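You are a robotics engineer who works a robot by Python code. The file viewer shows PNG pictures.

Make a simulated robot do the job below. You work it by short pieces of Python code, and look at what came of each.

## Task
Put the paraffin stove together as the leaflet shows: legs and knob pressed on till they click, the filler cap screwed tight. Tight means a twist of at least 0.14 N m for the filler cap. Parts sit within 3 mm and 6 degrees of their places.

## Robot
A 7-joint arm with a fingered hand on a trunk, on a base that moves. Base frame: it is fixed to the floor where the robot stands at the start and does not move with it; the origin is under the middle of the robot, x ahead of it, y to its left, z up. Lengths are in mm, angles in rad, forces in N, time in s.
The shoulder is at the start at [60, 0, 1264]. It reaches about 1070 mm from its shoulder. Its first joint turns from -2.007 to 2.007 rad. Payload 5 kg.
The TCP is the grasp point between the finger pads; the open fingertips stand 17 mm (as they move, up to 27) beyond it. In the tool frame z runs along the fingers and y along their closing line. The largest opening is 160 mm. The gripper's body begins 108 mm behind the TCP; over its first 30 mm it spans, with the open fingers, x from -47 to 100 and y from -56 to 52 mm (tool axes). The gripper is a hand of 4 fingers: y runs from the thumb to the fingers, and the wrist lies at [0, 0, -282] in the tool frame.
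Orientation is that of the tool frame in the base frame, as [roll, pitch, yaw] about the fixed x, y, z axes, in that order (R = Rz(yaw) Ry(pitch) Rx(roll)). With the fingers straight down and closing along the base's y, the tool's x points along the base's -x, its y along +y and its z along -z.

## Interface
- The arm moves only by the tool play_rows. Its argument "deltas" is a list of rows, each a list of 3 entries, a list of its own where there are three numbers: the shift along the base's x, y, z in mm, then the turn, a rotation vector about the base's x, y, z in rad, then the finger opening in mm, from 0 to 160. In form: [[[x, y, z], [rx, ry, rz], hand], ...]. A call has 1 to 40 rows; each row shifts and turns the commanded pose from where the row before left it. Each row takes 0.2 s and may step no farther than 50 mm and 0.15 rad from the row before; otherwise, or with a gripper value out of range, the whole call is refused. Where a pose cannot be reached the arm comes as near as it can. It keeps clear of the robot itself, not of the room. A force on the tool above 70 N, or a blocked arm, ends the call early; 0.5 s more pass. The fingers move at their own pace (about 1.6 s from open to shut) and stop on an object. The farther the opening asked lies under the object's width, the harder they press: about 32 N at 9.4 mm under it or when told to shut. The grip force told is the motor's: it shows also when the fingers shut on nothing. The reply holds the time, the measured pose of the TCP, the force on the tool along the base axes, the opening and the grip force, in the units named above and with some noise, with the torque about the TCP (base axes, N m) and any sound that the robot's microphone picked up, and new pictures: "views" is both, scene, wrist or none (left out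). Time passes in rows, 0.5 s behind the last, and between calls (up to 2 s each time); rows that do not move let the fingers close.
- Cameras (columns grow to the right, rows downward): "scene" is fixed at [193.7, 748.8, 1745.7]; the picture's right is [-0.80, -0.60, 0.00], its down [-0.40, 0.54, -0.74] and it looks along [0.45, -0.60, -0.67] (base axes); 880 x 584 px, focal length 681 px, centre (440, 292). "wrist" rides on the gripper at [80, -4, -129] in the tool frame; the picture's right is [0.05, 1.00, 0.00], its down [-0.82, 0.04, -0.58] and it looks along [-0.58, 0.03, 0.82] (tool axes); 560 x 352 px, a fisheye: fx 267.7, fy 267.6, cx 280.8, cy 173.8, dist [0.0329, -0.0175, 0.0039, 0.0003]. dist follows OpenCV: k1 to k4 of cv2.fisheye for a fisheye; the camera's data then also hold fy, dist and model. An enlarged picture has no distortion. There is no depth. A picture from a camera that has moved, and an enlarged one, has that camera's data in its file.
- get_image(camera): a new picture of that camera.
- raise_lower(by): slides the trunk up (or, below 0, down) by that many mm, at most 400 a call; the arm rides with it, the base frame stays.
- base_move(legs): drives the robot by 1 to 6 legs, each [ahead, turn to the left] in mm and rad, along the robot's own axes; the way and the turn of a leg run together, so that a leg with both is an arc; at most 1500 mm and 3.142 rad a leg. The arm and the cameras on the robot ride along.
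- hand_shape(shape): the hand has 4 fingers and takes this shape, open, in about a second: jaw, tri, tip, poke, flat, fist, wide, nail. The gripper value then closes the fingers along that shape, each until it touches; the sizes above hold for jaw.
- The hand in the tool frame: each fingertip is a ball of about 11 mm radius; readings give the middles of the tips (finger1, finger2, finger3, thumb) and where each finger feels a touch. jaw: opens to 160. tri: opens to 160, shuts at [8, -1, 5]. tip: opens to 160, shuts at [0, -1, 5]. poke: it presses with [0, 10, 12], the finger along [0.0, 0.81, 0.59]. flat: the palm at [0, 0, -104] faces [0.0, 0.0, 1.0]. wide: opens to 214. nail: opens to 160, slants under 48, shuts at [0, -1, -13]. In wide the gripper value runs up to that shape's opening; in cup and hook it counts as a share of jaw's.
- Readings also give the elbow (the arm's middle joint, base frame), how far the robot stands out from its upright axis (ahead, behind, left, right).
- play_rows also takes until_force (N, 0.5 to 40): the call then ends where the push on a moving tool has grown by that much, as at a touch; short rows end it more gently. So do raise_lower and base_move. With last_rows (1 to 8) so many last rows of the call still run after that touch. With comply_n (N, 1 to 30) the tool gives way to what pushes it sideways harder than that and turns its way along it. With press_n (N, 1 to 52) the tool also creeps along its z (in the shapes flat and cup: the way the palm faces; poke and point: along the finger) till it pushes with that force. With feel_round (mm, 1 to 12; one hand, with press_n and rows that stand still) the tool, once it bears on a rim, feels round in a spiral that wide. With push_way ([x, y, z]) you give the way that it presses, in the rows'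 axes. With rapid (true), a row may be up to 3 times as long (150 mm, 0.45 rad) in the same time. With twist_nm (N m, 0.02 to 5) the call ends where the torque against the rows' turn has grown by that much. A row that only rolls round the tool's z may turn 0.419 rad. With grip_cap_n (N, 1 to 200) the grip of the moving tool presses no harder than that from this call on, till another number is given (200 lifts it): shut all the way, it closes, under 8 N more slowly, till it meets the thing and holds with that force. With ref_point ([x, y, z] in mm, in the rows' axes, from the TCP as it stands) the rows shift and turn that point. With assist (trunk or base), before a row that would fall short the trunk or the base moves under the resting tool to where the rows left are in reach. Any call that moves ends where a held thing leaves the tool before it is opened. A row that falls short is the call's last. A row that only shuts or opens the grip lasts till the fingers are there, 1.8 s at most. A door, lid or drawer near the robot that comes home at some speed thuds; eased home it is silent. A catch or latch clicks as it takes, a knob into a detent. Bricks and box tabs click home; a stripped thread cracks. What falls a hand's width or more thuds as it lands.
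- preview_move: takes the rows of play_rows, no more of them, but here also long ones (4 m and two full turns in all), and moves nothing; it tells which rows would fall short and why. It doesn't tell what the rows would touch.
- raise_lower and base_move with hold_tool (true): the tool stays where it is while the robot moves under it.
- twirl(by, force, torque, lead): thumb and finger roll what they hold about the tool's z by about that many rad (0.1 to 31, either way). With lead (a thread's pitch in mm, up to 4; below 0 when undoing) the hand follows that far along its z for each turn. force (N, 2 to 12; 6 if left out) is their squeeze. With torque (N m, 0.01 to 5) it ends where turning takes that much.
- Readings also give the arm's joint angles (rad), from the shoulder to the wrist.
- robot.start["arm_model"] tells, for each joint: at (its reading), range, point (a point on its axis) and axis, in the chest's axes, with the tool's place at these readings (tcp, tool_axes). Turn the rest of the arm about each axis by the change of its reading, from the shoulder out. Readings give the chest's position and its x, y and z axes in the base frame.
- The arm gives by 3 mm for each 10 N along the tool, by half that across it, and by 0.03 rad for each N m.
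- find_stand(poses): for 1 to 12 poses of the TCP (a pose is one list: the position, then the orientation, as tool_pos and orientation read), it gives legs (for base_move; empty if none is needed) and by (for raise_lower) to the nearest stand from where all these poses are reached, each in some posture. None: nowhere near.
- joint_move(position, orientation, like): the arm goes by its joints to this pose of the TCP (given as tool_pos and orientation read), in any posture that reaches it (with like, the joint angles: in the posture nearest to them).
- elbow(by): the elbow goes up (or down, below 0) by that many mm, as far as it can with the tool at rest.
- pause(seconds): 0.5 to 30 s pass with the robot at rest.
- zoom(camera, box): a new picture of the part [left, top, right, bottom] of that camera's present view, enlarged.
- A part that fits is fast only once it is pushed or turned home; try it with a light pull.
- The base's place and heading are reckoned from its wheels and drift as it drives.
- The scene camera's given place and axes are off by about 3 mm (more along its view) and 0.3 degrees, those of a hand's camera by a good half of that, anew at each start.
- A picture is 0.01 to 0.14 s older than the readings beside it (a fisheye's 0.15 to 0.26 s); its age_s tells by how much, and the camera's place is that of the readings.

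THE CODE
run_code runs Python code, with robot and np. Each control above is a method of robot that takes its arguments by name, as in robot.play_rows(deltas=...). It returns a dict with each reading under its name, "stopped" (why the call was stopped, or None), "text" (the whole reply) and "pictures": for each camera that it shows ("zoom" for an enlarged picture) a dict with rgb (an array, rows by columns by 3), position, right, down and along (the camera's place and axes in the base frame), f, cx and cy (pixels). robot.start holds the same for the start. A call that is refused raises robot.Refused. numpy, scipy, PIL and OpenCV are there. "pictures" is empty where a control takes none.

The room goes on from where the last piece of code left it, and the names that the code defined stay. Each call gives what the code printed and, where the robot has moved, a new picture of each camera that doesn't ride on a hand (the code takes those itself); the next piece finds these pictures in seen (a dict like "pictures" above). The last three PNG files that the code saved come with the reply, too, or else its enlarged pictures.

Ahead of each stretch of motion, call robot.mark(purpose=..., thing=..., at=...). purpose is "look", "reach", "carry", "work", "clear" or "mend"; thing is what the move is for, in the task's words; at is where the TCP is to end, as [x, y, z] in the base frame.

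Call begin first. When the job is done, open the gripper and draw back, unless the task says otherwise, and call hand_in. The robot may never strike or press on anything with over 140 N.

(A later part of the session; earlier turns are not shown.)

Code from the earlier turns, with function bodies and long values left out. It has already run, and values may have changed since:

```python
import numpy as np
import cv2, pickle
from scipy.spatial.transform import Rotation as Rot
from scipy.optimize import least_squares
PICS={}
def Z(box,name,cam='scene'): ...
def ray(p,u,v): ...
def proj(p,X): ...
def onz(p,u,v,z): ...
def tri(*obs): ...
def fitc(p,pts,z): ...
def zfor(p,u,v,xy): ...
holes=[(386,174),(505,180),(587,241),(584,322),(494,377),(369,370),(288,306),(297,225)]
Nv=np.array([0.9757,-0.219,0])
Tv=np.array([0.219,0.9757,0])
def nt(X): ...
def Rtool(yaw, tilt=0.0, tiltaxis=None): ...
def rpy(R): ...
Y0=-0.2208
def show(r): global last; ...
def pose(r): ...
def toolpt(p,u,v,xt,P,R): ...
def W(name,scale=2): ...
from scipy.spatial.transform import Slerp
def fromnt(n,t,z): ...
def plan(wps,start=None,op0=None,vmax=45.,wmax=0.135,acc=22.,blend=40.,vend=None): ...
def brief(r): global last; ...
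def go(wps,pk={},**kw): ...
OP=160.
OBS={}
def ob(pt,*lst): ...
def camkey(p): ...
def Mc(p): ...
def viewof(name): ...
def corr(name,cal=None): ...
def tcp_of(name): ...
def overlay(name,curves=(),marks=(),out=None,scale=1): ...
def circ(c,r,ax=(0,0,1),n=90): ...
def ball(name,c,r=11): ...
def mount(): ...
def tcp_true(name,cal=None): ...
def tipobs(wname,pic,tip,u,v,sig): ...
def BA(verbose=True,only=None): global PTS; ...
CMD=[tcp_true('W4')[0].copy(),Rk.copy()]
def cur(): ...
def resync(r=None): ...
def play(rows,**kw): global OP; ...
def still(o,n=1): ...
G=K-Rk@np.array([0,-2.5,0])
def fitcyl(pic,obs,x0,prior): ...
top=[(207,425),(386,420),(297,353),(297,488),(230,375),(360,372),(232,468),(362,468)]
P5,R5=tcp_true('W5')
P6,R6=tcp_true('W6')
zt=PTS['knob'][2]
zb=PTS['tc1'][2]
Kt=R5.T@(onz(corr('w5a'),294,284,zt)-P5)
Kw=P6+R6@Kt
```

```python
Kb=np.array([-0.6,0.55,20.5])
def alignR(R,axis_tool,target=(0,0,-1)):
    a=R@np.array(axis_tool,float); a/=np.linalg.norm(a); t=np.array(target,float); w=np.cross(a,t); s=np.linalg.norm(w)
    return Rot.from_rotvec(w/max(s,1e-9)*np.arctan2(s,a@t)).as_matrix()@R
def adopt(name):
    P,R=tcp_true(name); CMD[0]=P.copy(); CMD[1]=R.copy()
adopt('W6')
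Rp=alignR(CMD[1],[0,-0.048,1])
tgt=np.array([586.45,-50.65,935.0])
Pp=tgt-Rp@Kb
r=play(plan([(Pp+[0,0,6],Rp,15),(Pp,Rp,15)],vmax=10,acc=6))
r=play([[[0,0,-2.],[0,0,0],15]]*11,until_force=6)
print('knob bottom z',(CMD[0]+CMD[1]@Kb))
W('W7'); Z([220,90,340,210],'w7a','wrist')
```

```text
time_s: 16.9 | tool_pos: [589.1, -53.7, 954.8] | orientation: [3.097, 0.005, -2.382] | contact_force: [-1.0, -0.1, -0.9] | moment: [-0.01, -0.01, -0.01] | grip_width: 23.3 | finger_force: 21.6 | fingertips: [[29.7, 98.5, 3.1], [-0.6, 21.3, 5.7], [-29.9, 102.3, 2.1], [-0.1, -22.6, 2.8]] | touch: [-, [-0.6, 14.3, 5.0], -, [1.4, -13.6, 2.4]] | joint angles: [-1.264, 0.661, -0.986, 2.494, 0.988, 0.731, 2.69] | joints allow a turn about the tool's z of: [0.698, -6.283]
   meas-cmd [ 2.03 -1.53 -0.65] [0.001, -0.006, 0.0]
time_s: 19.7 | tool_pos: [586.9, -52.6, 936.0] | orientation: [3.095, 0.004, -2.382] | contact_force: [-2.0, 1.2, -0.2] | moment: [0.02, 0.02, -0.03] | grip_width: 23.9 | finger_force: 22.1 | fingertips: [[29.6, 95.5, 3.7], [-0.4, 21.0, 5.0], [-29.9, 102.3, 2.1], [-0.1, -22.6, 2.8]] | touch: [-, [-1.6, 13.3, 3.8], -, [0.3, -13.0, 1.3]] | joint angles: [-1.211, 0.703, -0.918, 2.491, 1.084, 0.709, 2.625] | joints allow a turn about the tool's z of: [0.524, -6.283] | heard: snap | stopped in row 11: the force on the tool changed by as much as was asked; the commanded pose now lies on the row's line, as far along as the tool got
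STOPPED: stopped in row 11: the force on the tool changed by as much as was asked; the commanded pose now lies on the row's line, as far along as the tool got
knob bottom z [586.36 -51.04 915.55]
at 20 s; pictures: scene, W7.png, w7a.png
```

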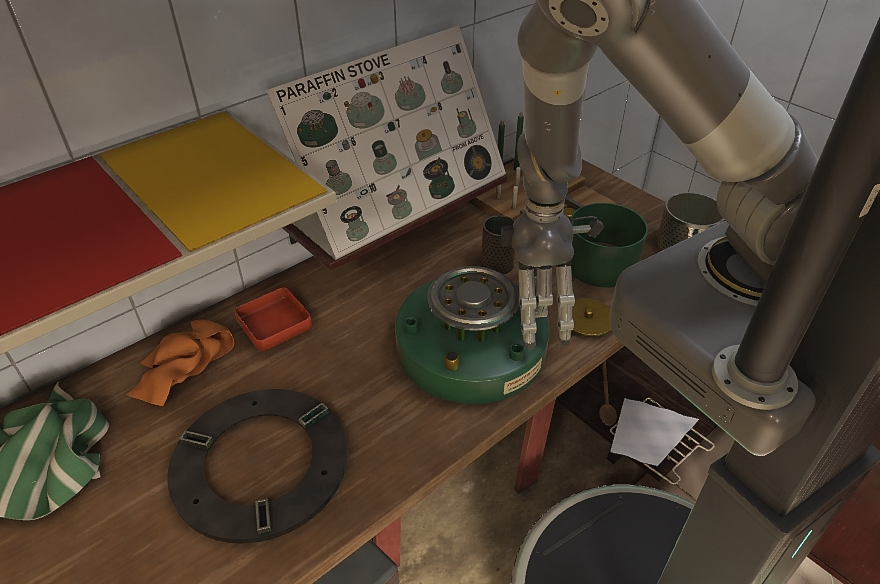

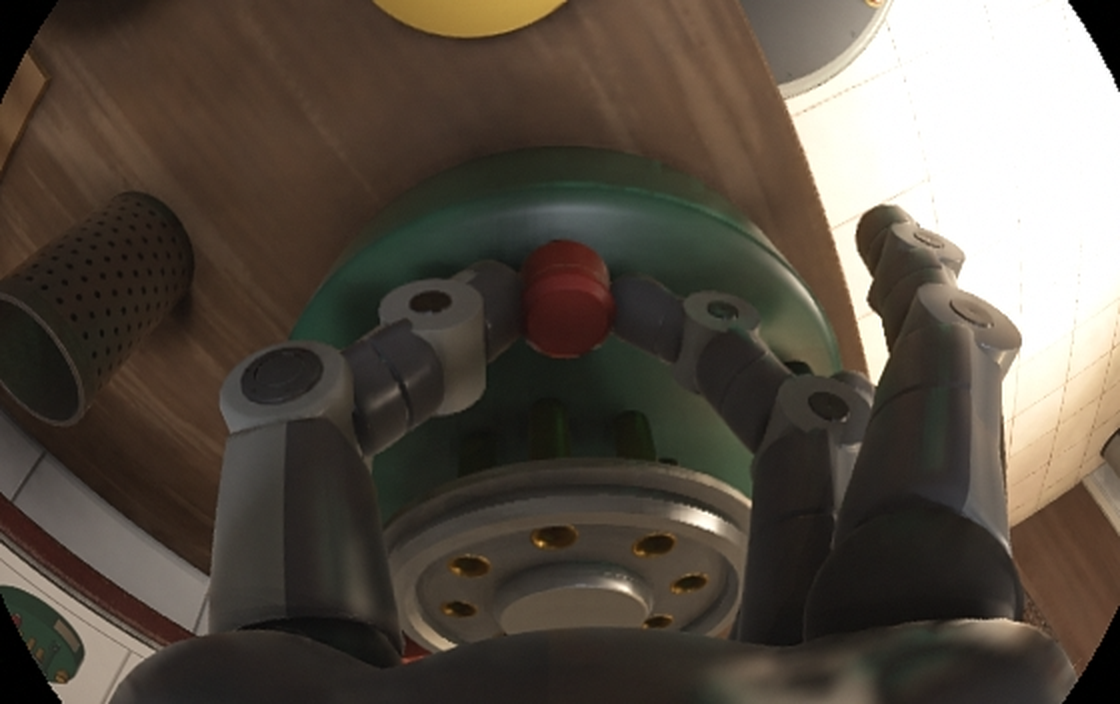

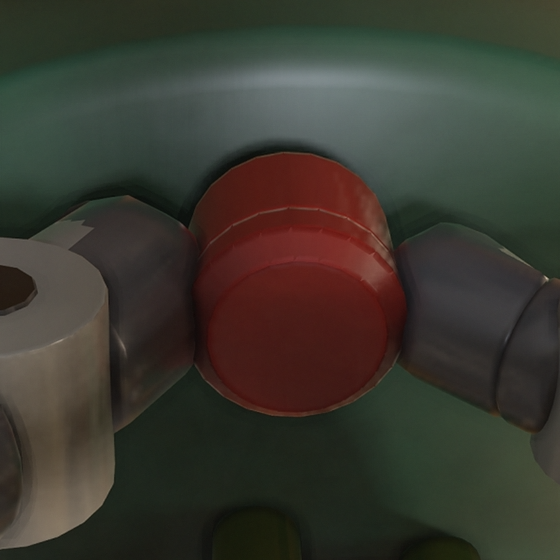

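```python
P5,R5=tcp_true('W5')
for n,(u,v,x) in {'f1 pip':(969,311,42),'f1 dip':(955,249,41),'th pip':(281,376,14),'th dip':(428,302,12),'f2 dip':(724,310,11),'f2 pip':(828,405,12)}.items():
    print(n,toolpt(corr('W5'),u/2,v/2,x,P5,R5))
# sleeves: circles seen from two cameras
def fit2(obs,x0):
    def res(x): return np.concatenate([[np.linalg.norm(onz(corr(p),u,v,x[2])[:2]-x[:2])-x[3] for u,v in pts] for p,pts in obs])
    s=least_squares(res,x0); return s.x,nt(s.x[:3]),np.abs(s.fun).max().round(2)
IS=fit2([('is',[(265,200),(390,122),(490,147),(541,205),(500,265),(410,287),(310,265)]),('w3f',[(195,257),(275,202),(352,240),(265,295),(220,220),(325,275)]),('w6c',[(133,300),(200,257),(372,400),(315,441),(300,292),(200,394)])],[757,-205,940,34]);print('inner',IS)
CS=fit2([('cs',[(154,190),(330,76),(520,117),(614,235),(560,312),(420,346),(240,298)]),('w0b',[(294,445),(330,380),(420,343),(385,508),(320,490)])],[585,-339,940,76]);print('casing',CS)
OS=fit2([('os',[(155,205),(290,133),(440,172),(514,258),(480,308),(380,333),(230,295)]),('w2d',[(118,410),(190,265),(320,219),(442,325),(160,487),(410,245)]),('w0b',[(99,275),(210,181),(305,260),(195,353)])],[467,-495,940,59]);print('outer',OS)
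print('table',[nt(onz(corr('t2'),372,499,z)) for z in (838,840,842)],nt(PTS['lt2']))
for n,(u,v) in {'sockA':(129,102),'sockB':(645,234)}.items(): print(n,nt(onz(corr('tk2'),u,v,PTS['sockC'][2])))
for z in (925,930,935): print('neck',nt(onz(corr('tk2'),329,274,z)))
HC=fitc(corr('tk1'),holes,965.75); print(HC,nt(HC[0]))
```

```text
f1 pip [ 42.    72.96 -60.06]
f1 dip [ 41.    96.01 -26.12]
th pip [ 14.   -57.69 -51.66]
th dip [ 12.   -33.51 -17.57]
f2 dip [ 11.    41.84 -13.2 ]
f2 pip [ 12.    55.79 -51.52]
inner (array([ 751.02, -195.13,  940.45,   34.4 ]), array([775.51, -25.91, 940.45]), np.float64(3.17))
casing (array([ 580.93, -323.73,  941.43,   75.17]), array([ 637.71, -188.64,  941.43]), np.float64(1.69))
outer (array([ 464.43, -479.49,  939.79,   59.1 ]), array([ 558.15, -366.13,  939.79]), np.float64(2.3))
table [array([ 752.71, -135.47,  838.  ]), array([ 751.11, -133.48,  840.  ]), array([ 749.5 , -131.48,  842.  ])] [ 750.41 -131.97  844.84]
sockA [695.61 266.32 922.63]
sockB [530.96 173.93 922.63]
neck [585.81 268.65 925.  ]
neck [582.39 271.71 930.  ]
neck [578.97 274.77 935.  ]
(array([661.56,  30.42]), np.float64(45.18), array([-0. ,  0. , -0. ,  0. ,  0. , -0.1,  0.1,  0. ])) [638.82 174.56]
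at 20 s; pictures: none, as the robot has not moved
```

```python
def _sph(n=26):
    g=[np.array([i,j,k],float) for i in(-1,0,1) for j in(-1,0,1) for k in(-1,0,1) if (i,j,k)!=(0,0,0)]
    return np.array([v/np.linalg.norm(v) for v in g])
def barrel(x,y,z,r,hw):
    th=np.linspace(0,2*np.pi,20,endpoint=False)
    return [[x+s*hw,y+r*np.cos(t),z+r*np.sin(t),0] for s in(-1,-.5,0,.5,1) for t in th]
def seg(x,a,b,r,n=6): return [[x,a[0]+(b[0]-a[0])*s,a[1]+(b[1]-a[1])*s,r] for s in np.linspace(0,1,n)]
OW=[0,24,44,110,160]
TH={'pip':[(-50,-50),(-58,-51.7),(-69,-53.5),(-78,-59.8),(-72,-52.3)],'dip':[(-22,-17),(-34,-17.6),(-49,-16.8),(-72.5,-17.8),(-88.5,-13.4)],'tip':[(-12,4),(-22.6,3),(-34.6,4),(-68,4.3),(-93,4.2)]}
F2={'pip':[(48,-50),(56,-51.5),(60,-52),(70,-56),(73,-55)],'dip':[(30,-12),(42,-13),(48,-13),(76,-18),(90.7,-16)],'tip':[(11,6),(22,5.7),(32,6),(66,6.2),(90,7)]}
FU=[{'pip':(77,-64),'dip':(104,-32),'tip':(123,-14)},{'pip':(73,-60),'dip':(96,-26),'tip':(99,3)}]
def _itp(D,o): return {k:(np.interp(o,OW,[a[0] for a in v]),np.interp(o,OW,[a[1] for a in v])) for k,v in D.items()}
def finger(x,J,mcp,rp=13,hw=12,rt=11):
    return {'link':seg(x,mcp,J['pip'],12)+barrel(x,*J['pip'],rp,hw)+seg(x,J['pip'],J['dip'],11)+barrel(x,*J['dip'],rp-1,hw-.5),'tip':seg(x,J['dip'],J['tip'],rt,4)}
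def handpts(o,shape='tip',droop=0):
    H={}
    t=finger(0,_itp(TH,o),(-28,-103),15,14,11.5); H['th']=t['link']; H['thtip']=t['tip']
    f=finger(0,_itp(F2,o),(30,-103)); H['f2']=f['link']; H['f2tip']=f['tip']
    J={k:tuple(np.array(FU[0][k])*(1-droop)+np.array(FU[1][k])*droop) for k in FU[0]}
    for nm,x in(('f1',30),('f3',-30)):
        f=finger(x,_itp(F2,o) if shape=='jaw' or (shape=='tri' and x>0) else J,(30,-103)); H[nm]=f['link']; H[nm+'tip']=f['tip']
    H['palm']=[[x,y,z,16] for x in np.linspace(-34,34,6) for y in np.linspace(-41,37,6) for z in(-120,-135,-151)]
    H['cam']=[[x,y,z,8] for x in(60,76,92) for y in(-20,-4,12) for z in(-118,-135,-152)]
    H['wrist']=[[0,0,z,r] for z,r in((-190,45),(-220,45),(-250,58),(-282,62))]
    names=sum([[k]*len(v) for k,v in H.items()],[]); return np.array(sum(H.values(),[]),float),np.array(names)
ENV={}
def cyl(n,t,r,z0,z1,ri=None): return ('c',n,t,r,z0,z1,ri)
def box(n0,n1,t0,t1,z0,z1): return ('b',np.array([n0,t0,z0]),np.array([n1,t1,z1]))
def sdf(e,Q):
    if e[0]=='c':
        _,n,t,r,z0,z1,ri=e; rr=np.hypot(Q[:,0]-n,Q[:,1]-t); a=rr-r if ri is None else np.maximum(rr-r,ri-rr); b=np.maximum(z0-Q[:,2],Q[:,2]-z1)
        return np.hypot(np.maximum(a,0),np.maximum(b,0))+np.minimum(np.maximum(a,b),0)
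    if e[0]=='b':
        d=np.maximum(e[1]-Q,Q-e[2]); return np.linalg.norm(np.maximum(d,0),axis=1)+np.minimum(d.max(1),0)
    if e[0]=='h':
        return (Q@e[1].T-e[2]).max(1)
def NT(X): return np.c_[X@Nv,X@Tv,X[:,2]]
ENV['table']=box(475,1050,-481,1500,800,840); ENV['wall']=box(1048,1200,-2000,2000,0,3000)
ENV['lowtray']=box(751,848,-381.5,-132,840,845); ENV['block']=box(846.5,1011,-381.5,-132,840,866.7)
for k in('wf0','wf1','wf2','wf3','wb0','wb1','wb2','wb3'): q=nt(PTS[k]); ENV[k]=cyl(q[0],q[1],5,866,921.3)
for k in('leg0','leg1','leg2'): q=nt(PTS[k]); ENV[k]=cyl(q[0],q[1],7,866,1016)
for i,t in enumerate((-277,-221.7,-166.7)):
    ENV['sup%d'%i]=box(761.5,848,t-5,t+5,845,873.7); ENV['rail%d'%i]=box(764,812,t-11,t+11,845,852)
ENV['casing']=cyl(637.7,-188.6,76,840,941,72);ENV['outer']=cyl(558,-366,59.5,840,940,56);ENV['inner']=cyl(775.5,-26,34.5,840,940.5,31)
ENV['spreader']=cyl(551,-45,46,840,868)
TC=np.array([638.8,174.5]);ENV['tank']=cyl(*TC,136,840,906);ENV['plate']=cyl(*TC,80,960,975)
ENV['knob']=cyl(583.3,79,14,905,940)
for k,q in dict(sockA=(695.6,266.3),sockB=(531,174),sockC=(692.3,80.5)).items(): ENV[k]=cyl(*q,12,905,923)
ENV['neck']=cyl(584,270,12,905,930)
ENV['shelf']=box(846,1050,-119,330,968,987)
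print('leaflet top right',[nt(onz(corr('S0'),460,27,z)) for z in(1200,1230,1260)],'bottom left',nt(onz(corr('S0'),335,262,986)))
print('side shelf',[nt(onz(corr('S0'),335,194,z)) for z in(1150,1250,1300)])
_HP={}
def clear(P,R,o,shape='tip',droop=0,skip=(),extra=None,top=4):
    key=(round(o),shape,droop)
    if key not in _HP: _HP[key]=handpts(*key)
    A,names=_HP[key]
    if extra is not None: A=np.r_[A,extra]; names=np.r_[names,['held']*len(extra)]
    Q=NT(P+A[:,:3]@R.T); out=[]
    for k,e in ENV.items():
        if k in skip: continue
        d=sdf(e,Q)-A[:,3]; i=d.argmin(); out.append((round(float(d[i]),1),k,str(names[i])))
    return sorted(out)[:top]
def Rgen(yaw,tx=0,ty=0): return Rtool(yaw)@Rot.from_rotvec([tx,0,0]).as_matrix()@Rot.from_rotvec([0,ty,0]).as_matrix()
C=PTS['cap'].copy(); res=[]
for phi in np.arange(0.08,0.3,0.02):
  for tx in(0,-0.04,-0.08,-0.11):
    for ty in(-.15,-.08,0,.08,.15):
        R=Rgen(Y0+1.5*np.pi+phi,tx,ty); P=np.r_[C[:2],860]-R@[0,0,4.5]
        c=sorted(clear(P,R,42,droop=0,skip=('lowtray',))+clear(P,R,28,droop=0.3,skip=('lowtray',)))
        res.append((c[0][0],round(phi,2),tx,ty,c[:5]))
for x in sorted(res,reverse=True)[:6]: print(x)
print((Rgen(Y0+1.5*np.pi,-0.08)@[0,1,0]))
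```

```text
leaflet top right [array([1089.33, -194.42, 1200.  ]), array([1030.84, -141.41, 1230.  ]), array([ 972.35,  -88.39, 1260.  ])] bottom left [846.28 313.59 986.  ]
side shelf [array([ 807.5 ,  318.52, 1150.  ]), array([ 676.12,  394.46, 1250.  ]), array([ 610.43,  432.43, 1300.  ])]
(3.5, np.float64(0.16), -0.08, 0, [(3.5, 'rail0', 'thtip'), (3.5, 'sup1', 'f2'), (3.9, 'wf1', 'f3'), (4.0, 'wf1', 'f3'), (4.1, 'sup1', 'f2')])
(3.2, np.float64(0.16), -0.11, -0.08, [(3.2, 'casing', 'th'), (3.2, 'rail0', 'thtip'), (3.2, 'sup1', 'f2'), (3.6, 'sup1', 'f2'), (5.3, 'rail1', 'f2tip')])
(3.1, np.float64(0.16), -0.11, 0, [(3.1, 'rail0', 'thtip'), (3.8, 'sup1', 'f2'), (4.1, 'wf1', 'f3'), (4.4, 'sup1', 'f2'), (4.4, 'wf1', 'f3')])
(2.7, np.float64(0.18), -0.11, 0, [(2.7, 'rail0', 'thtip'), (2.7, 'sup1', 'f2'), (3.5, 'sup1', 'f2'), (4.2, 'sup0', 'th'), (4.7, 'rail1', 'f2tip')])
(2.6, np.float64(0.18), -0.08, 0, [(2.6, 'sup1', 'f2'), (3.1, 'rail0', 'thtip'), (3.1, 'sup1', 'f2'), (4.1, 'rail1', 'f2tip'), (4.4, 'sup0', 'th')])
(2.5, np.float64(0.16), -0.08, -0.08, [(2.5, 'block', 'f1tip'), (2.5, 'sup1', 'f2'), (3.2, 'sup1', 'f2'), (3.6, 'rail0', 'thtip'), (4.1, 'casing', 'th')])
[ 0.97 -0.22  0.08]
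at 20 s; pictures: none, as the robot has not moved
```

```python
nl=np.array([-(1245-986),0,(1000-854)]);nl=nl/np.linalg.norm(nl)
ENV['leaflet']=('h',np.array([nl,[0,-1,0],[0,1,0],[0,0,1],[0,0,-1]]),np.array([nl@[852,0,986],116,318,1250,-986]))
def play(rows,**kw):
    global OP
    Pc,Rc=cur()
    r=robot.play_rows(deltas=rows,**kw); OP=rows[-1][2]; brief(r)
    P,R=pose(r)
    if 'press_n' in kw or 'comply_n' in kw: resync(r)
    elif r['stopped']:
        D=np.cumsum([[0,0,0]]+[x[0] for x in rows],0)+Pc; Wv=np.sum([x[1] for x in rows],0)
        if np.abs(Wv).max()<1e-6 and 'as much as was asked' in r['stopped']:
            s=np.linspace(0,len(rows),50*len(rows)+1); L=np.stack([np.interp(s,np.arange(len(D)),D[:,j]) for j in range(3)],1)
            CMD[0]=L[np.linalg.norm(L-P,axis=1).argmin()]
        else: resync(r)
    else:
        for d,w,o in rows: CMD[0]=CMD[0]+np.array(d); CMD[1]=Rot.from_rotvec(w).as_matrix()@CMD[1]
        print('   meas-cmd',P-CMD[0],Rot.from_matrix(R@CMD[1].T).as_rotvec().round(3).tolist())
    return r
def pathclear(shape='tip',droop=1,skip=(),extra=None,sub=3):
    ps=plan.poses; out=[]
    for i in range(len(ps)-1):
        sl=Slerp([0,1],Rot.from_matrix([ps[i][1],ps[i+1][1]]))
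        for s in np.arange(1,sub+1)/sub:
            c=clear(ps[i][0]*(1-s)+ps[i+1][0]*s,sl(s).as_matrix(),ps[i][2]*(1-s)+ps[i+1][2]*s,shape,droop,skip,extra,top=3)
            out+=[(x[0],i+1,x[1],x[2]) for x in c]
    best={}
    for x in sorted(out): best.setdefault(x[2],x)
    return sorted(best.values())[:5]
robot.mark(purpose='work',thing='knob',at=[float(x) for x in CMD[0]])
r=play([[[0,0,0.7],[0,0,0],15]]*6,until_force=3)
Rc_=Rgen(Y0+1.5*np.pi+0.16,-0.08,0); Gc=np.r_[C[:2],860]-Rc_@[0,0,4.5]
Pk=CMD[0].copy()
wps=[(Pk+[0,0,65],None,46,25),(fromnt(650,-80,1030),Rtool(Y0+np.pi/2+1.2),46,100),(fromnt(765,-240,1015),Rtool(Y0+1.5*np.pi-0.3),42,40),(Gc+[0,0,85],Rc_,42)]
rows=plan(wps,op0=46,wmax=0.147); print(len(rows),pathclear(skip=('knob',)),robot.preview_move(deltas=rows)['text'])
```

```text
time_s: 20.8 | tool_pos: [586.8, -52.5, 936.0] | orientation: [3.095, 0.004, -2.382] | contact_force: [-2.6, 2.1, 0.6] | moment: [-0.01, 0.01, 0.01] | grip_width: 23.8 | finger_force: 22.2 | fingertips: [[29.6, 95.5, 3.7], [-0.4, 21.0, 5.0], [-29.9, 102.3, 2.1], [-0.1, -22.6, 2.8]] | touch: [-, [-0.6, 14.6, 4.3], -, [-0.2, -13.2, 2.0]] | joint angles: [-1.211, 0.703, -0.916, 2.491, 1.084, 0.709, 2.623] | joints allow a turn about the tool's z of: [0.524, -6.283] | stopped in row 3: the force on the tool changed by as much as was asked; the commanded pose now lies on the row's line, as far along as the tool got
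30 [(9.7, 1, 'sockB', 'f3tip'), (16.8, 1, 'tank', 'thtip'), (19.1, 1, 'plate', 'f3'), (26.4, 30, 'wf2', 'f1tip'), (28.4, 30, 'wf1', 'f3tip')] every row is in reach
fingertips at the last pose, as now bent (base frame): [[807.0, -393.0, 953.0], [731.0, -418.0, 946.0], [810.0, -453.0, 955.0], [688.0, -415.0, 945.0]]
at 21 s; pictures: scene
```

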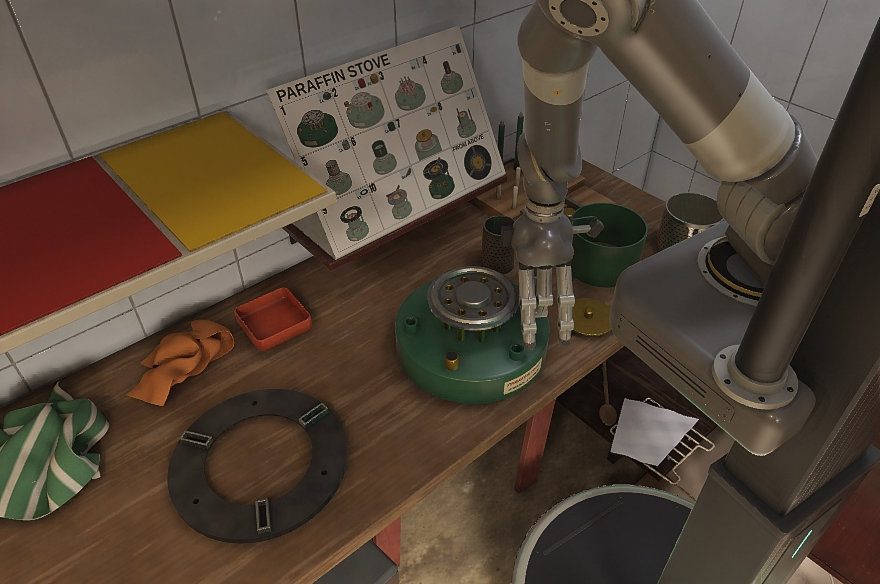

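```python
robot.mark(purpose='clear',thing='knob',at=[float(x) for x in Pk+[0,0,65]])
r=play(still(46,1))
robot.mark(purpose='reach',thing='filler cap',at=[float(x) for x in Gc])
r=play(rows)
W('W8'); Z([190,60,370,240],'w8a','wrist'); Z([480,270,590,343],'kn')
```

```text
time_s: 22.3 | tool_pos: [587.1, -53.3, 935.0] | orientation: [3.098, 0.005, -2.38] | contact_force: [0.1, 0.0, -0.5] | mean force: [-0.36, 0.22, 0.27] | moment: [-0.03, -0.01, -0.03] | grip_width: 47.2 | finger_force: 0.1 | fingertips: [[29.6, 123.7, -13.8], [-0.1, 33.2, 6.3], [-30.5, 123.0, -12.9], [0.2, -34.7, 4.0]] | joint angles: [-1.211, 0.703, -0.918, 2.489, 1.084, 0.709, 2.625] | joints allow a turn about the tool's z of: [0.524, -6.283]
   meas-cmd [ 0.2 -0.7 -1. ] [-0.001, -0.003, 0.002]
time_s: 28.7 | tool_pos: [710.0, -417.0, 949.3] | orientation: [3.062, -0.008, 1.509] | contact_force: [0.1, -0.4, -0.4] | moment: [0.01, -0.02, 0.0] | grip_width: 42.8 | finger_force: 0.1 | fingertips: [[30.2, 124.2, -14.2], [-0.1, 31.8, 5.7], [-29.8, 125.0, -14.8], [0.5, -34.2, 4.3]] | joint angles: [0.298, 0.728, -0.08, 1.796, 0.026, 0.66, -0.979] | joints allow a turn about the tool's z of: [5.061, -2.793]
   meas-cmd [ 1.24 -1.33 -0.19] [0.008, -0.0, -0.001]
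at 29 s; pictures: scene, W8.png, w8a.png, kn.png
```

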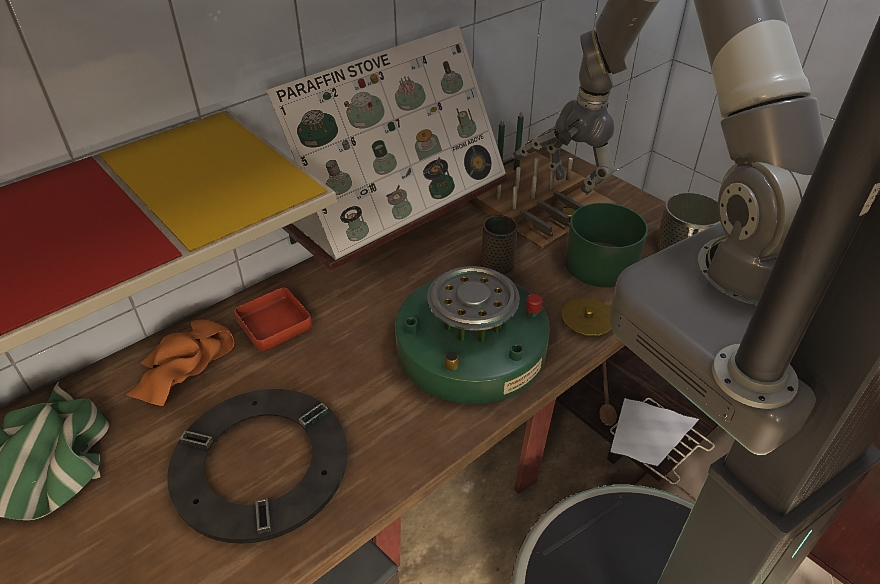

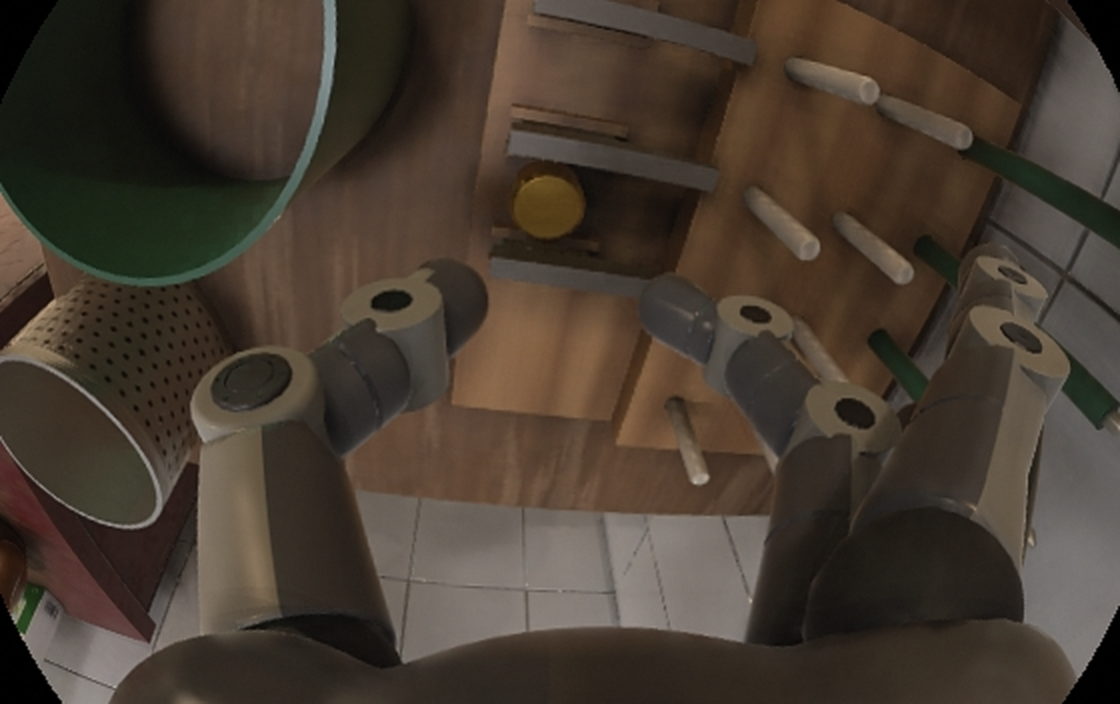

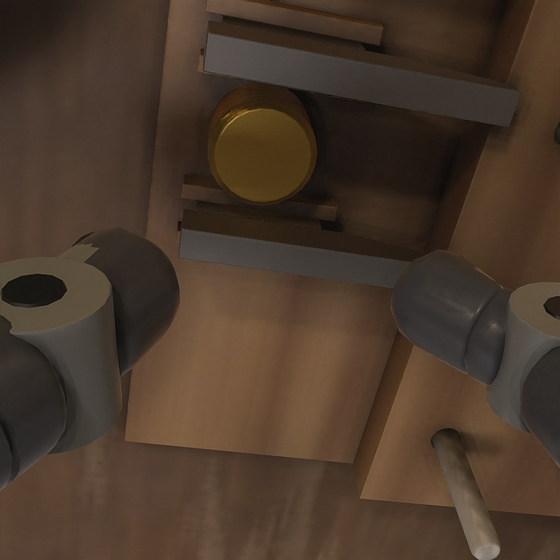

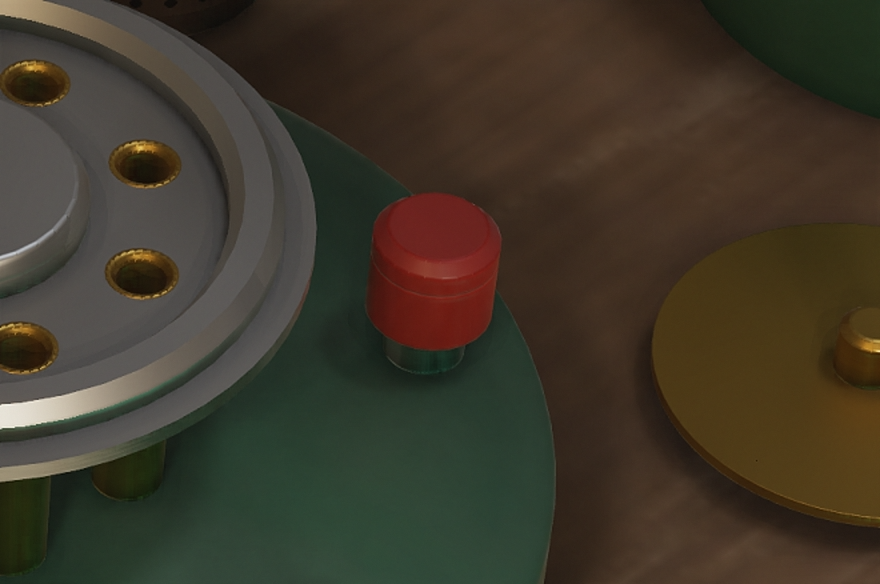

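```python
ob('cap',('w8a',262,155));ob('s1d',('w8a',209,33));ob('s1c',('w8a',204,72));ob('s1b',('w8a',519,92));ob('s1a',('w8a',510,127));ob('lt1',('w8a',125,441));ob('tc1',('w8a',361,499));ob('wf0',('w8a',486,550))
for k,(u,v) in dict(wf3=(868,92),wb3=(961,138),wf2=(808,250),wb2=(903,273)).items(): ob(k,('W8',u/2-.25,v/2-.25))
BA(only=['cap','wf0','wf1','wf2','wf3','wb0','wb1','wb2','wb3','s1a','s1c','s0b','tc1','lt1','h0','collar'])
P8,R8=tcp_true('W8'); print(P8,CMD[0],Rot.from_matrix(R8@CMD[1].T).as_rotvec().round(4).tolist())
print('knob top',nt(zfor(corr('kn'),437,228,PTS['collar'][:2])))
Z([470,105,617,203],'t1b')
overlay('t1b',marks=[PTS[k] for k in('wf0','wf1','wf2','wf3','wb0','wb1','wb2')])
```

```text
rms px 0.83 bad [('t1', 'tc1', array([-0.9, -3.2])), ('w0b', 'tabFR', array([0.3, 4. ])), ('w2b', 'wb1', array([3.3, 1.4]))]
S [-0.5952, -1.1354, 0.735, 0.0045, -0.0012, -0.0007]
mount [0.372, 1.4264, 0.4132, 0.0007, -0.0049, 0.001]
w5 [0.5112, -0.5254, 0.3691, 0.0005, -0.0004, 0.0]
w6 [-0.5391, 0.4002, 0.4422, -0.0011, -0.0002, 0.0004]
w8 [-1.2343, -0.0846, 1.3048, 0.0006, -0.0001, -0.0023]
cap [ 709.33 -415.49  865.26] [ 783.09 -250.05  865.26] [0.54 0.52 0.81]
wf0 [ 774.62 -529.3   920.85] [ 871.71 -346.79  920.85] [0.54 0.5  0.7 ]
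wf1 [ 787.62 -470.58  920.82] [ 871.54 -286.66  920.82] [0.55 0.52 0.74]
wf2 [ 800.67 -412.07  920.7 ] [ 871.45 -226.71  920.7 ] [0.53 0.53 0.74]
wf3 [ 813.59 -353.13  920.78] [ 871.16 -166.37  920.78] [0.56 0.58 0.76]
wb0 [ 823.69 -540.18  920.93] [ 921.98 -346.66  920.93] [0.57 0.52 0.75]
wb1 [ 836.42 -481.49  921.18] [ 921.54 -286.62  921.18] [0.56 0.54 0.72]
wb2 [ 849.52 -422.3   920.6 ] [ 921.36 -225.99  920.6 ] [0.56 0.57 0.77]
wb3 [ 862.8  -363.35  919.87] [ 921.41 -165.57  919.87] [0.64 0.68 0.88]
s1a [ 778.52 -406.92  873.61] [ 848.71 -226.54  873.61] [0.56 0.52 0.79]
s1c [ 694.6  -388.89  873.32] [ 762.89 -227.32  873.32] [0.54 0.51 0.78]
s0b [ 767.99 -451.18  873.17] [ 848.14 -272.03  873.17] [0.57 0.55 0.81]
tc1 [ 743.34 -558.05  866.46] [ 847.49 -381.7   866.46] [0.59 0.55 0.78]
lt1 [ 650.9  -537.34  845.76] [ 752.76 -381.74  845.76] [0.63 0.59 0.84]
h0 [698.7    4.23 965.33] [680.8  157.15 965.33] [0.84 0.77 0.89]
collar [586.62 -50.55 915.82] [583.43  79.15 915.82] [0.68 0.69 0.94]
[ 708.94 -415.18  950.85] [ 708.76 -415.67  949.49] [0.006, 0.0012, -0.0047]
knob top [583.52  79.22 940.21]
at 29 s; pictures: t1b.png, t1b_o.png
```

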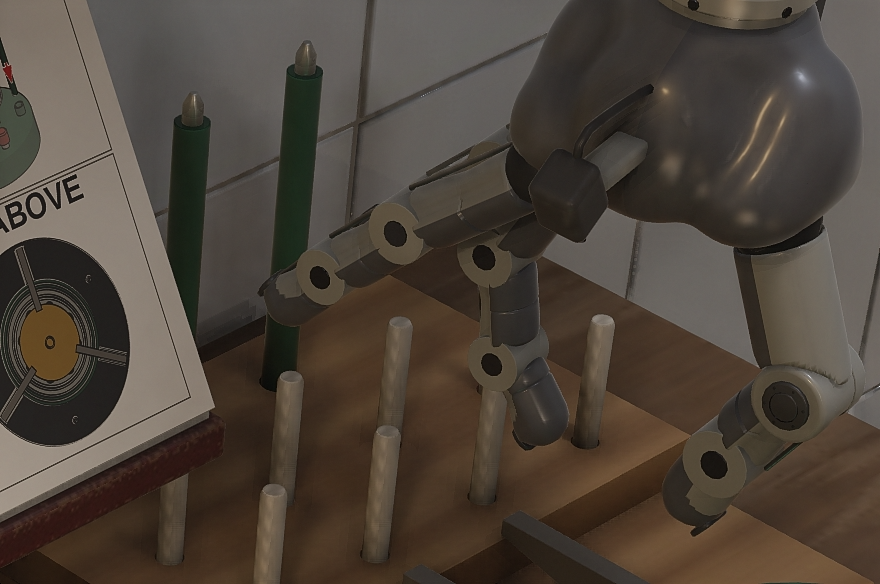

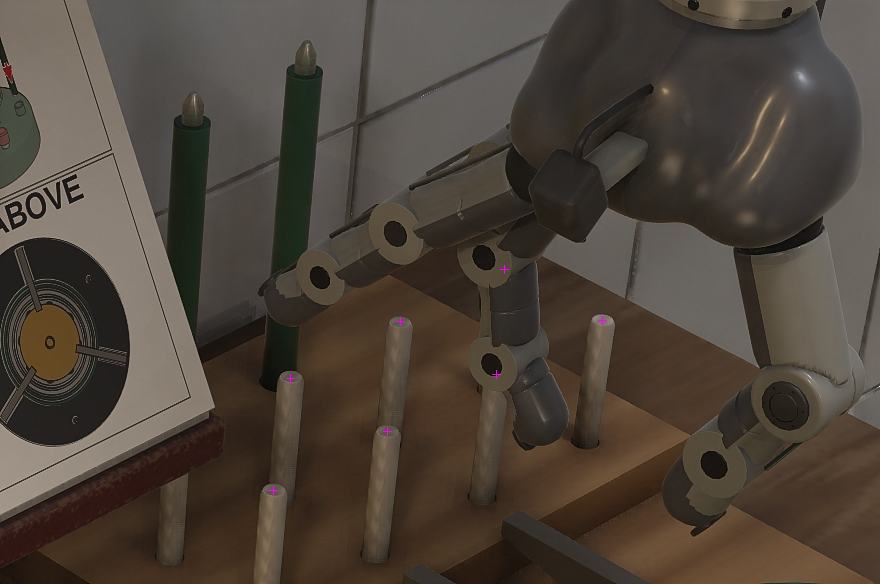

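```python
CMD[0]=0.6*P8+0.4*CMD[0]
C=PTS['cap'].copy(); Gc=np.r_[C[:2],859.5]-Rc_@[0,0.5,4.8]
rows=plan([(Gc+[0,0,60],Rc_,42),(Gc,Rc_,42)],vmax=22,vend=6)
print(pathclear(droop=0))
r=play(rows)
r=play(still(15,2),grip_cap_n=8)
W('W9'); Z([220,90,340,210],'w9a','wrist')
```

```text
[(1.3, 7, 'lowtray', 'thtip'), (3.3, 7, 'sup1', 'f2'), (4.2, 7, 'wf1', 'f3'), (4.6, 4, 'wf2', 'f1'), (7.6, 4, 'casing', 'th')]
time_s: 30.6 | tool_pos: [709.7, -416.0, 865.3] | orientation: [3.064, -0.006, 1.506] | contact_force: [-0.5, 0.5, 2.9] | moment: [0.01, 0.12, -0.02] | grip_width: 42.9 | finger_force: 0.1 | fingertips: [[30.2, 124.2, -14.2], [-0.1, 31.8, 5.7], [-29.8, 125.0, -14.8], [0.5, -34.2, 4.3]] | touch: [-, -, -, [0.5, -34.1, 16.3]] | joint angles: [0.323, 0.901, -0.045, 1.754, 0.079, 0.506, -0.953] | joints allow a turn about the tool's z of: [4.887, -2.793]
   meas-cmd [ 1.25 -0.56  1.06] [0.006, 0.002, -0.004]
time_s: 31.9 | tool_pos: [708.1, -416.5, 863.2] | orientation: [3.069, -0.009, 1.502] | contact_force: [-3.9, 0.8, 2.3] | mean force: [-3.23, 0.3, 3.26] | moment: [-0.01, 0.0, -0.03] | grip_width: 32.6 | finger_force: 7.7 | fingertips: [[30.5, 109.8, -3.7], [0.4, 20.9, 4.6], [-29.9, 108.4, -2.4], [0.0, -29.2, 4.8]] | touch: [[29.8, 109.8, 6.9], [0.4, 12.9, 2.8], [-29.5, 108.9, 5.8], [-2.6, -28.3, 12.0]] | joint angles: [0.323, 0.901, -0.049, 1.754, 0.077, 0.51, -0.951] | joints allow a turn about the tool's z of: [4.887, -2.793]
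   meas-cmd [-0.35 -1.06 -1.04] [0.009, 0.007, -0.008]
at 32 s; pictures: scene, W9.png, w9a.png
```

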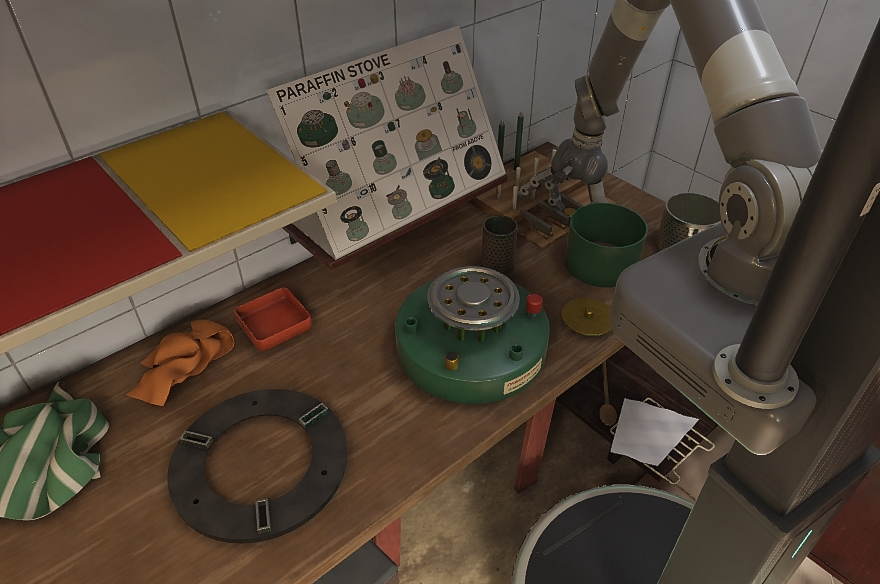

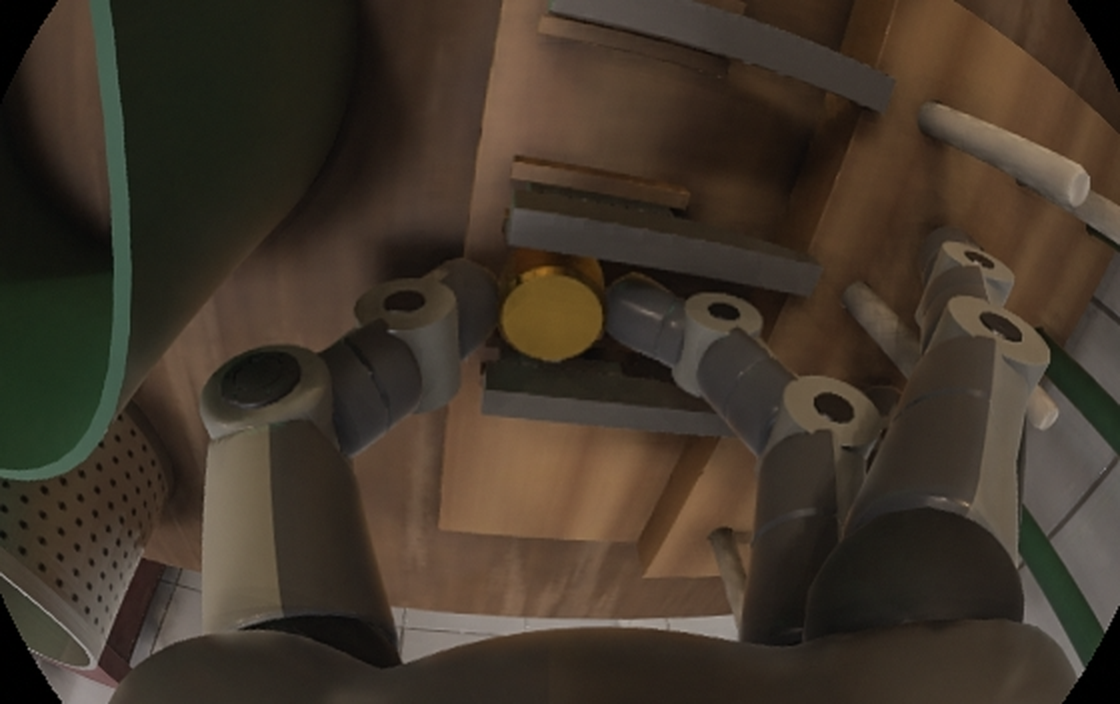

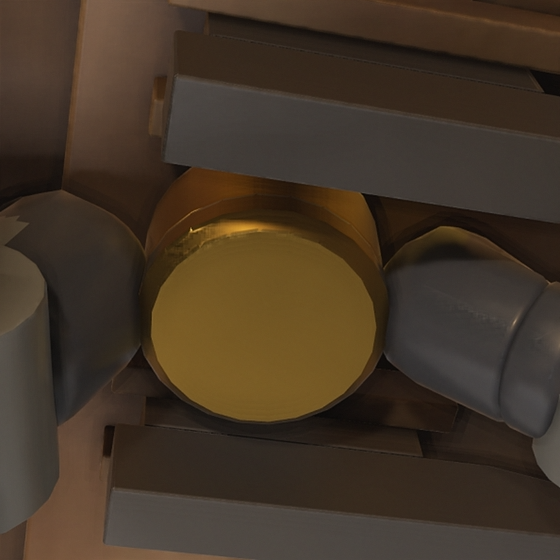

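```python
Rn=Rgen(Y0+1.5*np.pi+0.524,-0.04,0); NK=fromnt(584,270.3,928)
robot.mark(purpose='carry',thing='filler cap',at=[float(NK[0]),float(NK[1]),935])
P=CMD[0].copy()
wps=[(P+[0,0,125],None,15,40),(fromnt(670,-130,1030),None,15,70),(fromnt(600,240,1030),Rn,15,40),(NK+[0,0,62],Rn,15)]
rows=plan(wps,acc=12); print(len(rows),pathclear(droop=0.6),robot.preview_move(deltas=rows)['text'])
r=play(rows)
W('W10'); Z([220,70,340,190],'w10a','wrist'); Z([400,280,510,380],'h10')
```

```text
20 [(1.1, 1, 'block', 'f1tip'), (4.0, 1, 'wf1', 'f3'), (4.5, 1, 'rail0', 'thtip'), (4.6, 1, 'wf2', 'f1'), (5.0, 1, 'sup0', 'th')] every row is in reach
fingertips at the last pose, as now bent (base frame): [[725.0, 196.0, 997.0], [650.0, 141.0, 986.0], [743.0, 138.0, 997.0], [602.0, 126.0, 984.0]]
time_s: 36.4 | tool_pos: [629.4, 135.6, 989.1] | orientation: [3.105, -0.006, 1.871] | contact_force: [-0.4, 0.5, 0.2] | moment: [-0.01, 0.01, 0.03] | grip_width: 30.0 | finger_force: 8.0 | fingertips: [[29.9, 95.0, 5.4], [-0.1, 21.8, 5.1], [-29.7, 95.3, 4.0], [-0.5, -27.1, 3.5]] | touch: [-, [1.2, 15.0, 4.2], -, [1.0, -16.5, 2.9]] | joint angles: [-0.75, 0.396, 0.113, 2.288, -0.234, 0.492, 0.176] | joints allow a turn about the tool's z of: [4.014, -3.84]
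   meas-cmd [ 0.4  -0.24 -0.9 ] [0.005, 0.005, -0.003]
at 36 s; pictures: scene, W10.png, w10a.png, h10.png
```

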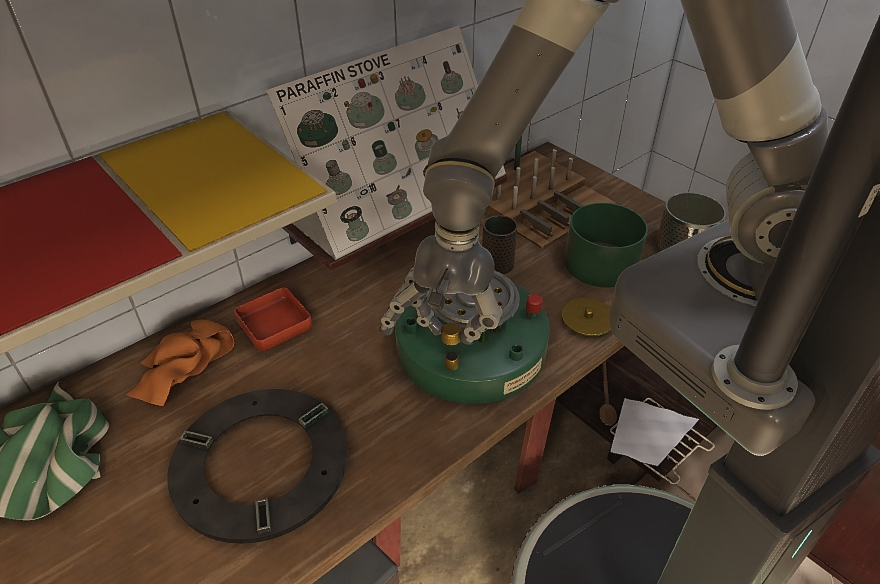

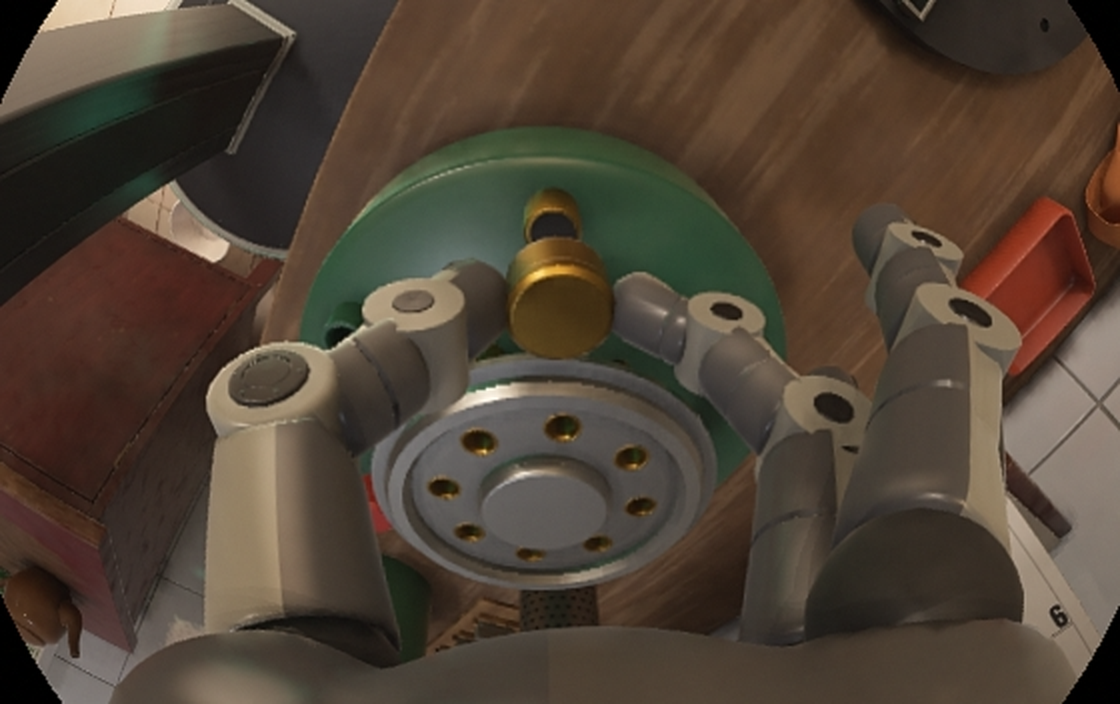

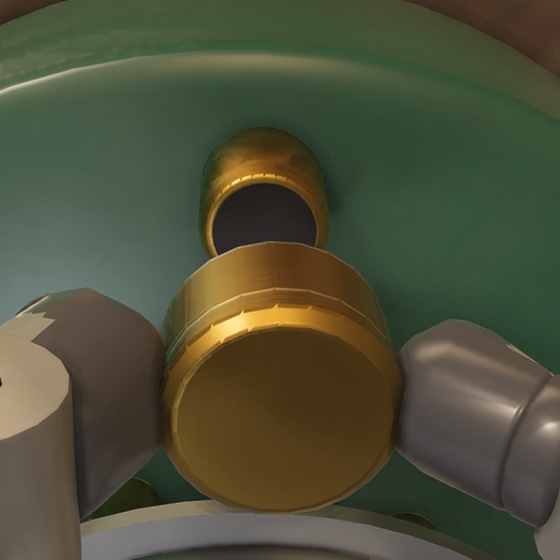

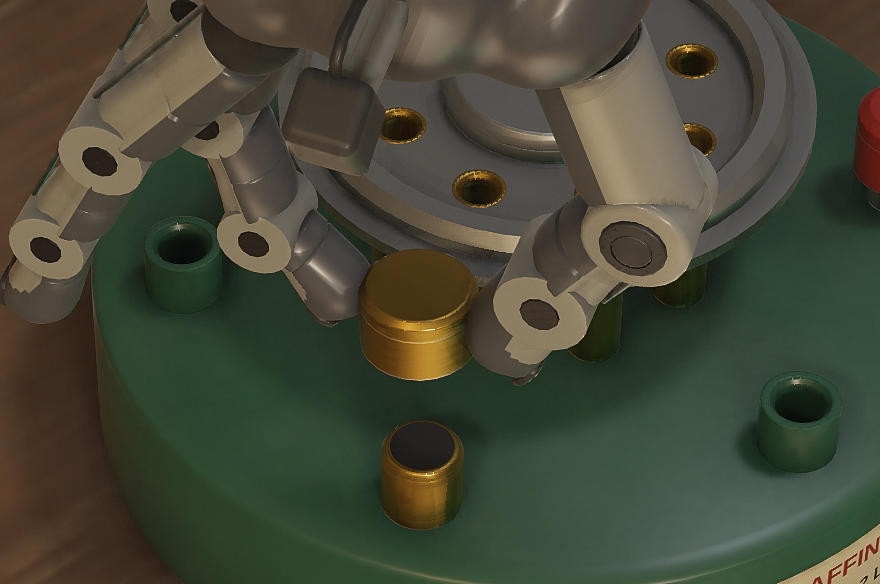

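```python
Z([200,190,350,300],'w10b','wrist')
def holecentres(pic,guess,R=38):
    # centre of each brass rim, from its colour
    im=PICS[pic]['rgb'].astype(float); out=[]
    br=(im[...,0]-im[...,2])/(im.sum(2)+20)
    for u,v in guess:
        u0,v0=int(u),int(v); m=(br[max(v0-R,0):v0+R,max(u0-R,0):u0+R]>0.17).astype(np.uint8)
        m=cv2.morphologyEx(m,cv2.MORPH_CLOSE,np.ones((5,5),np.uint8))
        cs,_=cv2.findContours(m,cv2.RETR_EXTERNAL,cv2.CHAIN_APPROX_NONE)
        if not cs: out.append(None); continue
        h=cv2.convexHull(max(cs,key=lambda c:cv2.contourArea(cv2.convexHull(c)))); M=cv2.moments(h)
        out.append((round(M['m10']/M['m00']+max(u0-R,0),1),round(M['m01']/M['m00']+max(v0-R,0),1),round(M['m00'])))
    return out
H=[onz(corr('tk1'),u,v,965.35) for u,v in holes]
g=proj(corr('w10b'),H); print(g.round(1).tolist()); hc=holecentres('w10b',g); print(hc)
print(holecentres('tk1',holes,34))
```

```text
[[367.6, 363.0], [248.0, 382.0], [139.0, 344.0], [97.3, 263.5], [161.8, 179.6], [306.8, 153.6], [425.4, 206.9], [442.5, 295.2]]
[(366.8, 362.2, 1334), (246.8, 383.1, 1074), (139.3, 343.6, 1506), (96.6, 262.7, 1930), (160.9, 178.5, 2424), (304.8, 152.5, 2552), (423.5, 205.9, 2192), (441.0, 294.2, 1673)]
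[(386.0, 174.6, 1432), (504.2, 180.7, 1430), (586.3, 240.9, 1512), (584.0, 322.8, 1614), (493.8, 377.9, 1684), (369.4, 371.1, 1690), (288.0, 306.5, 1590), (296.9, 225.6, 1492)]
at 36 s; pictures: w10b.png
```

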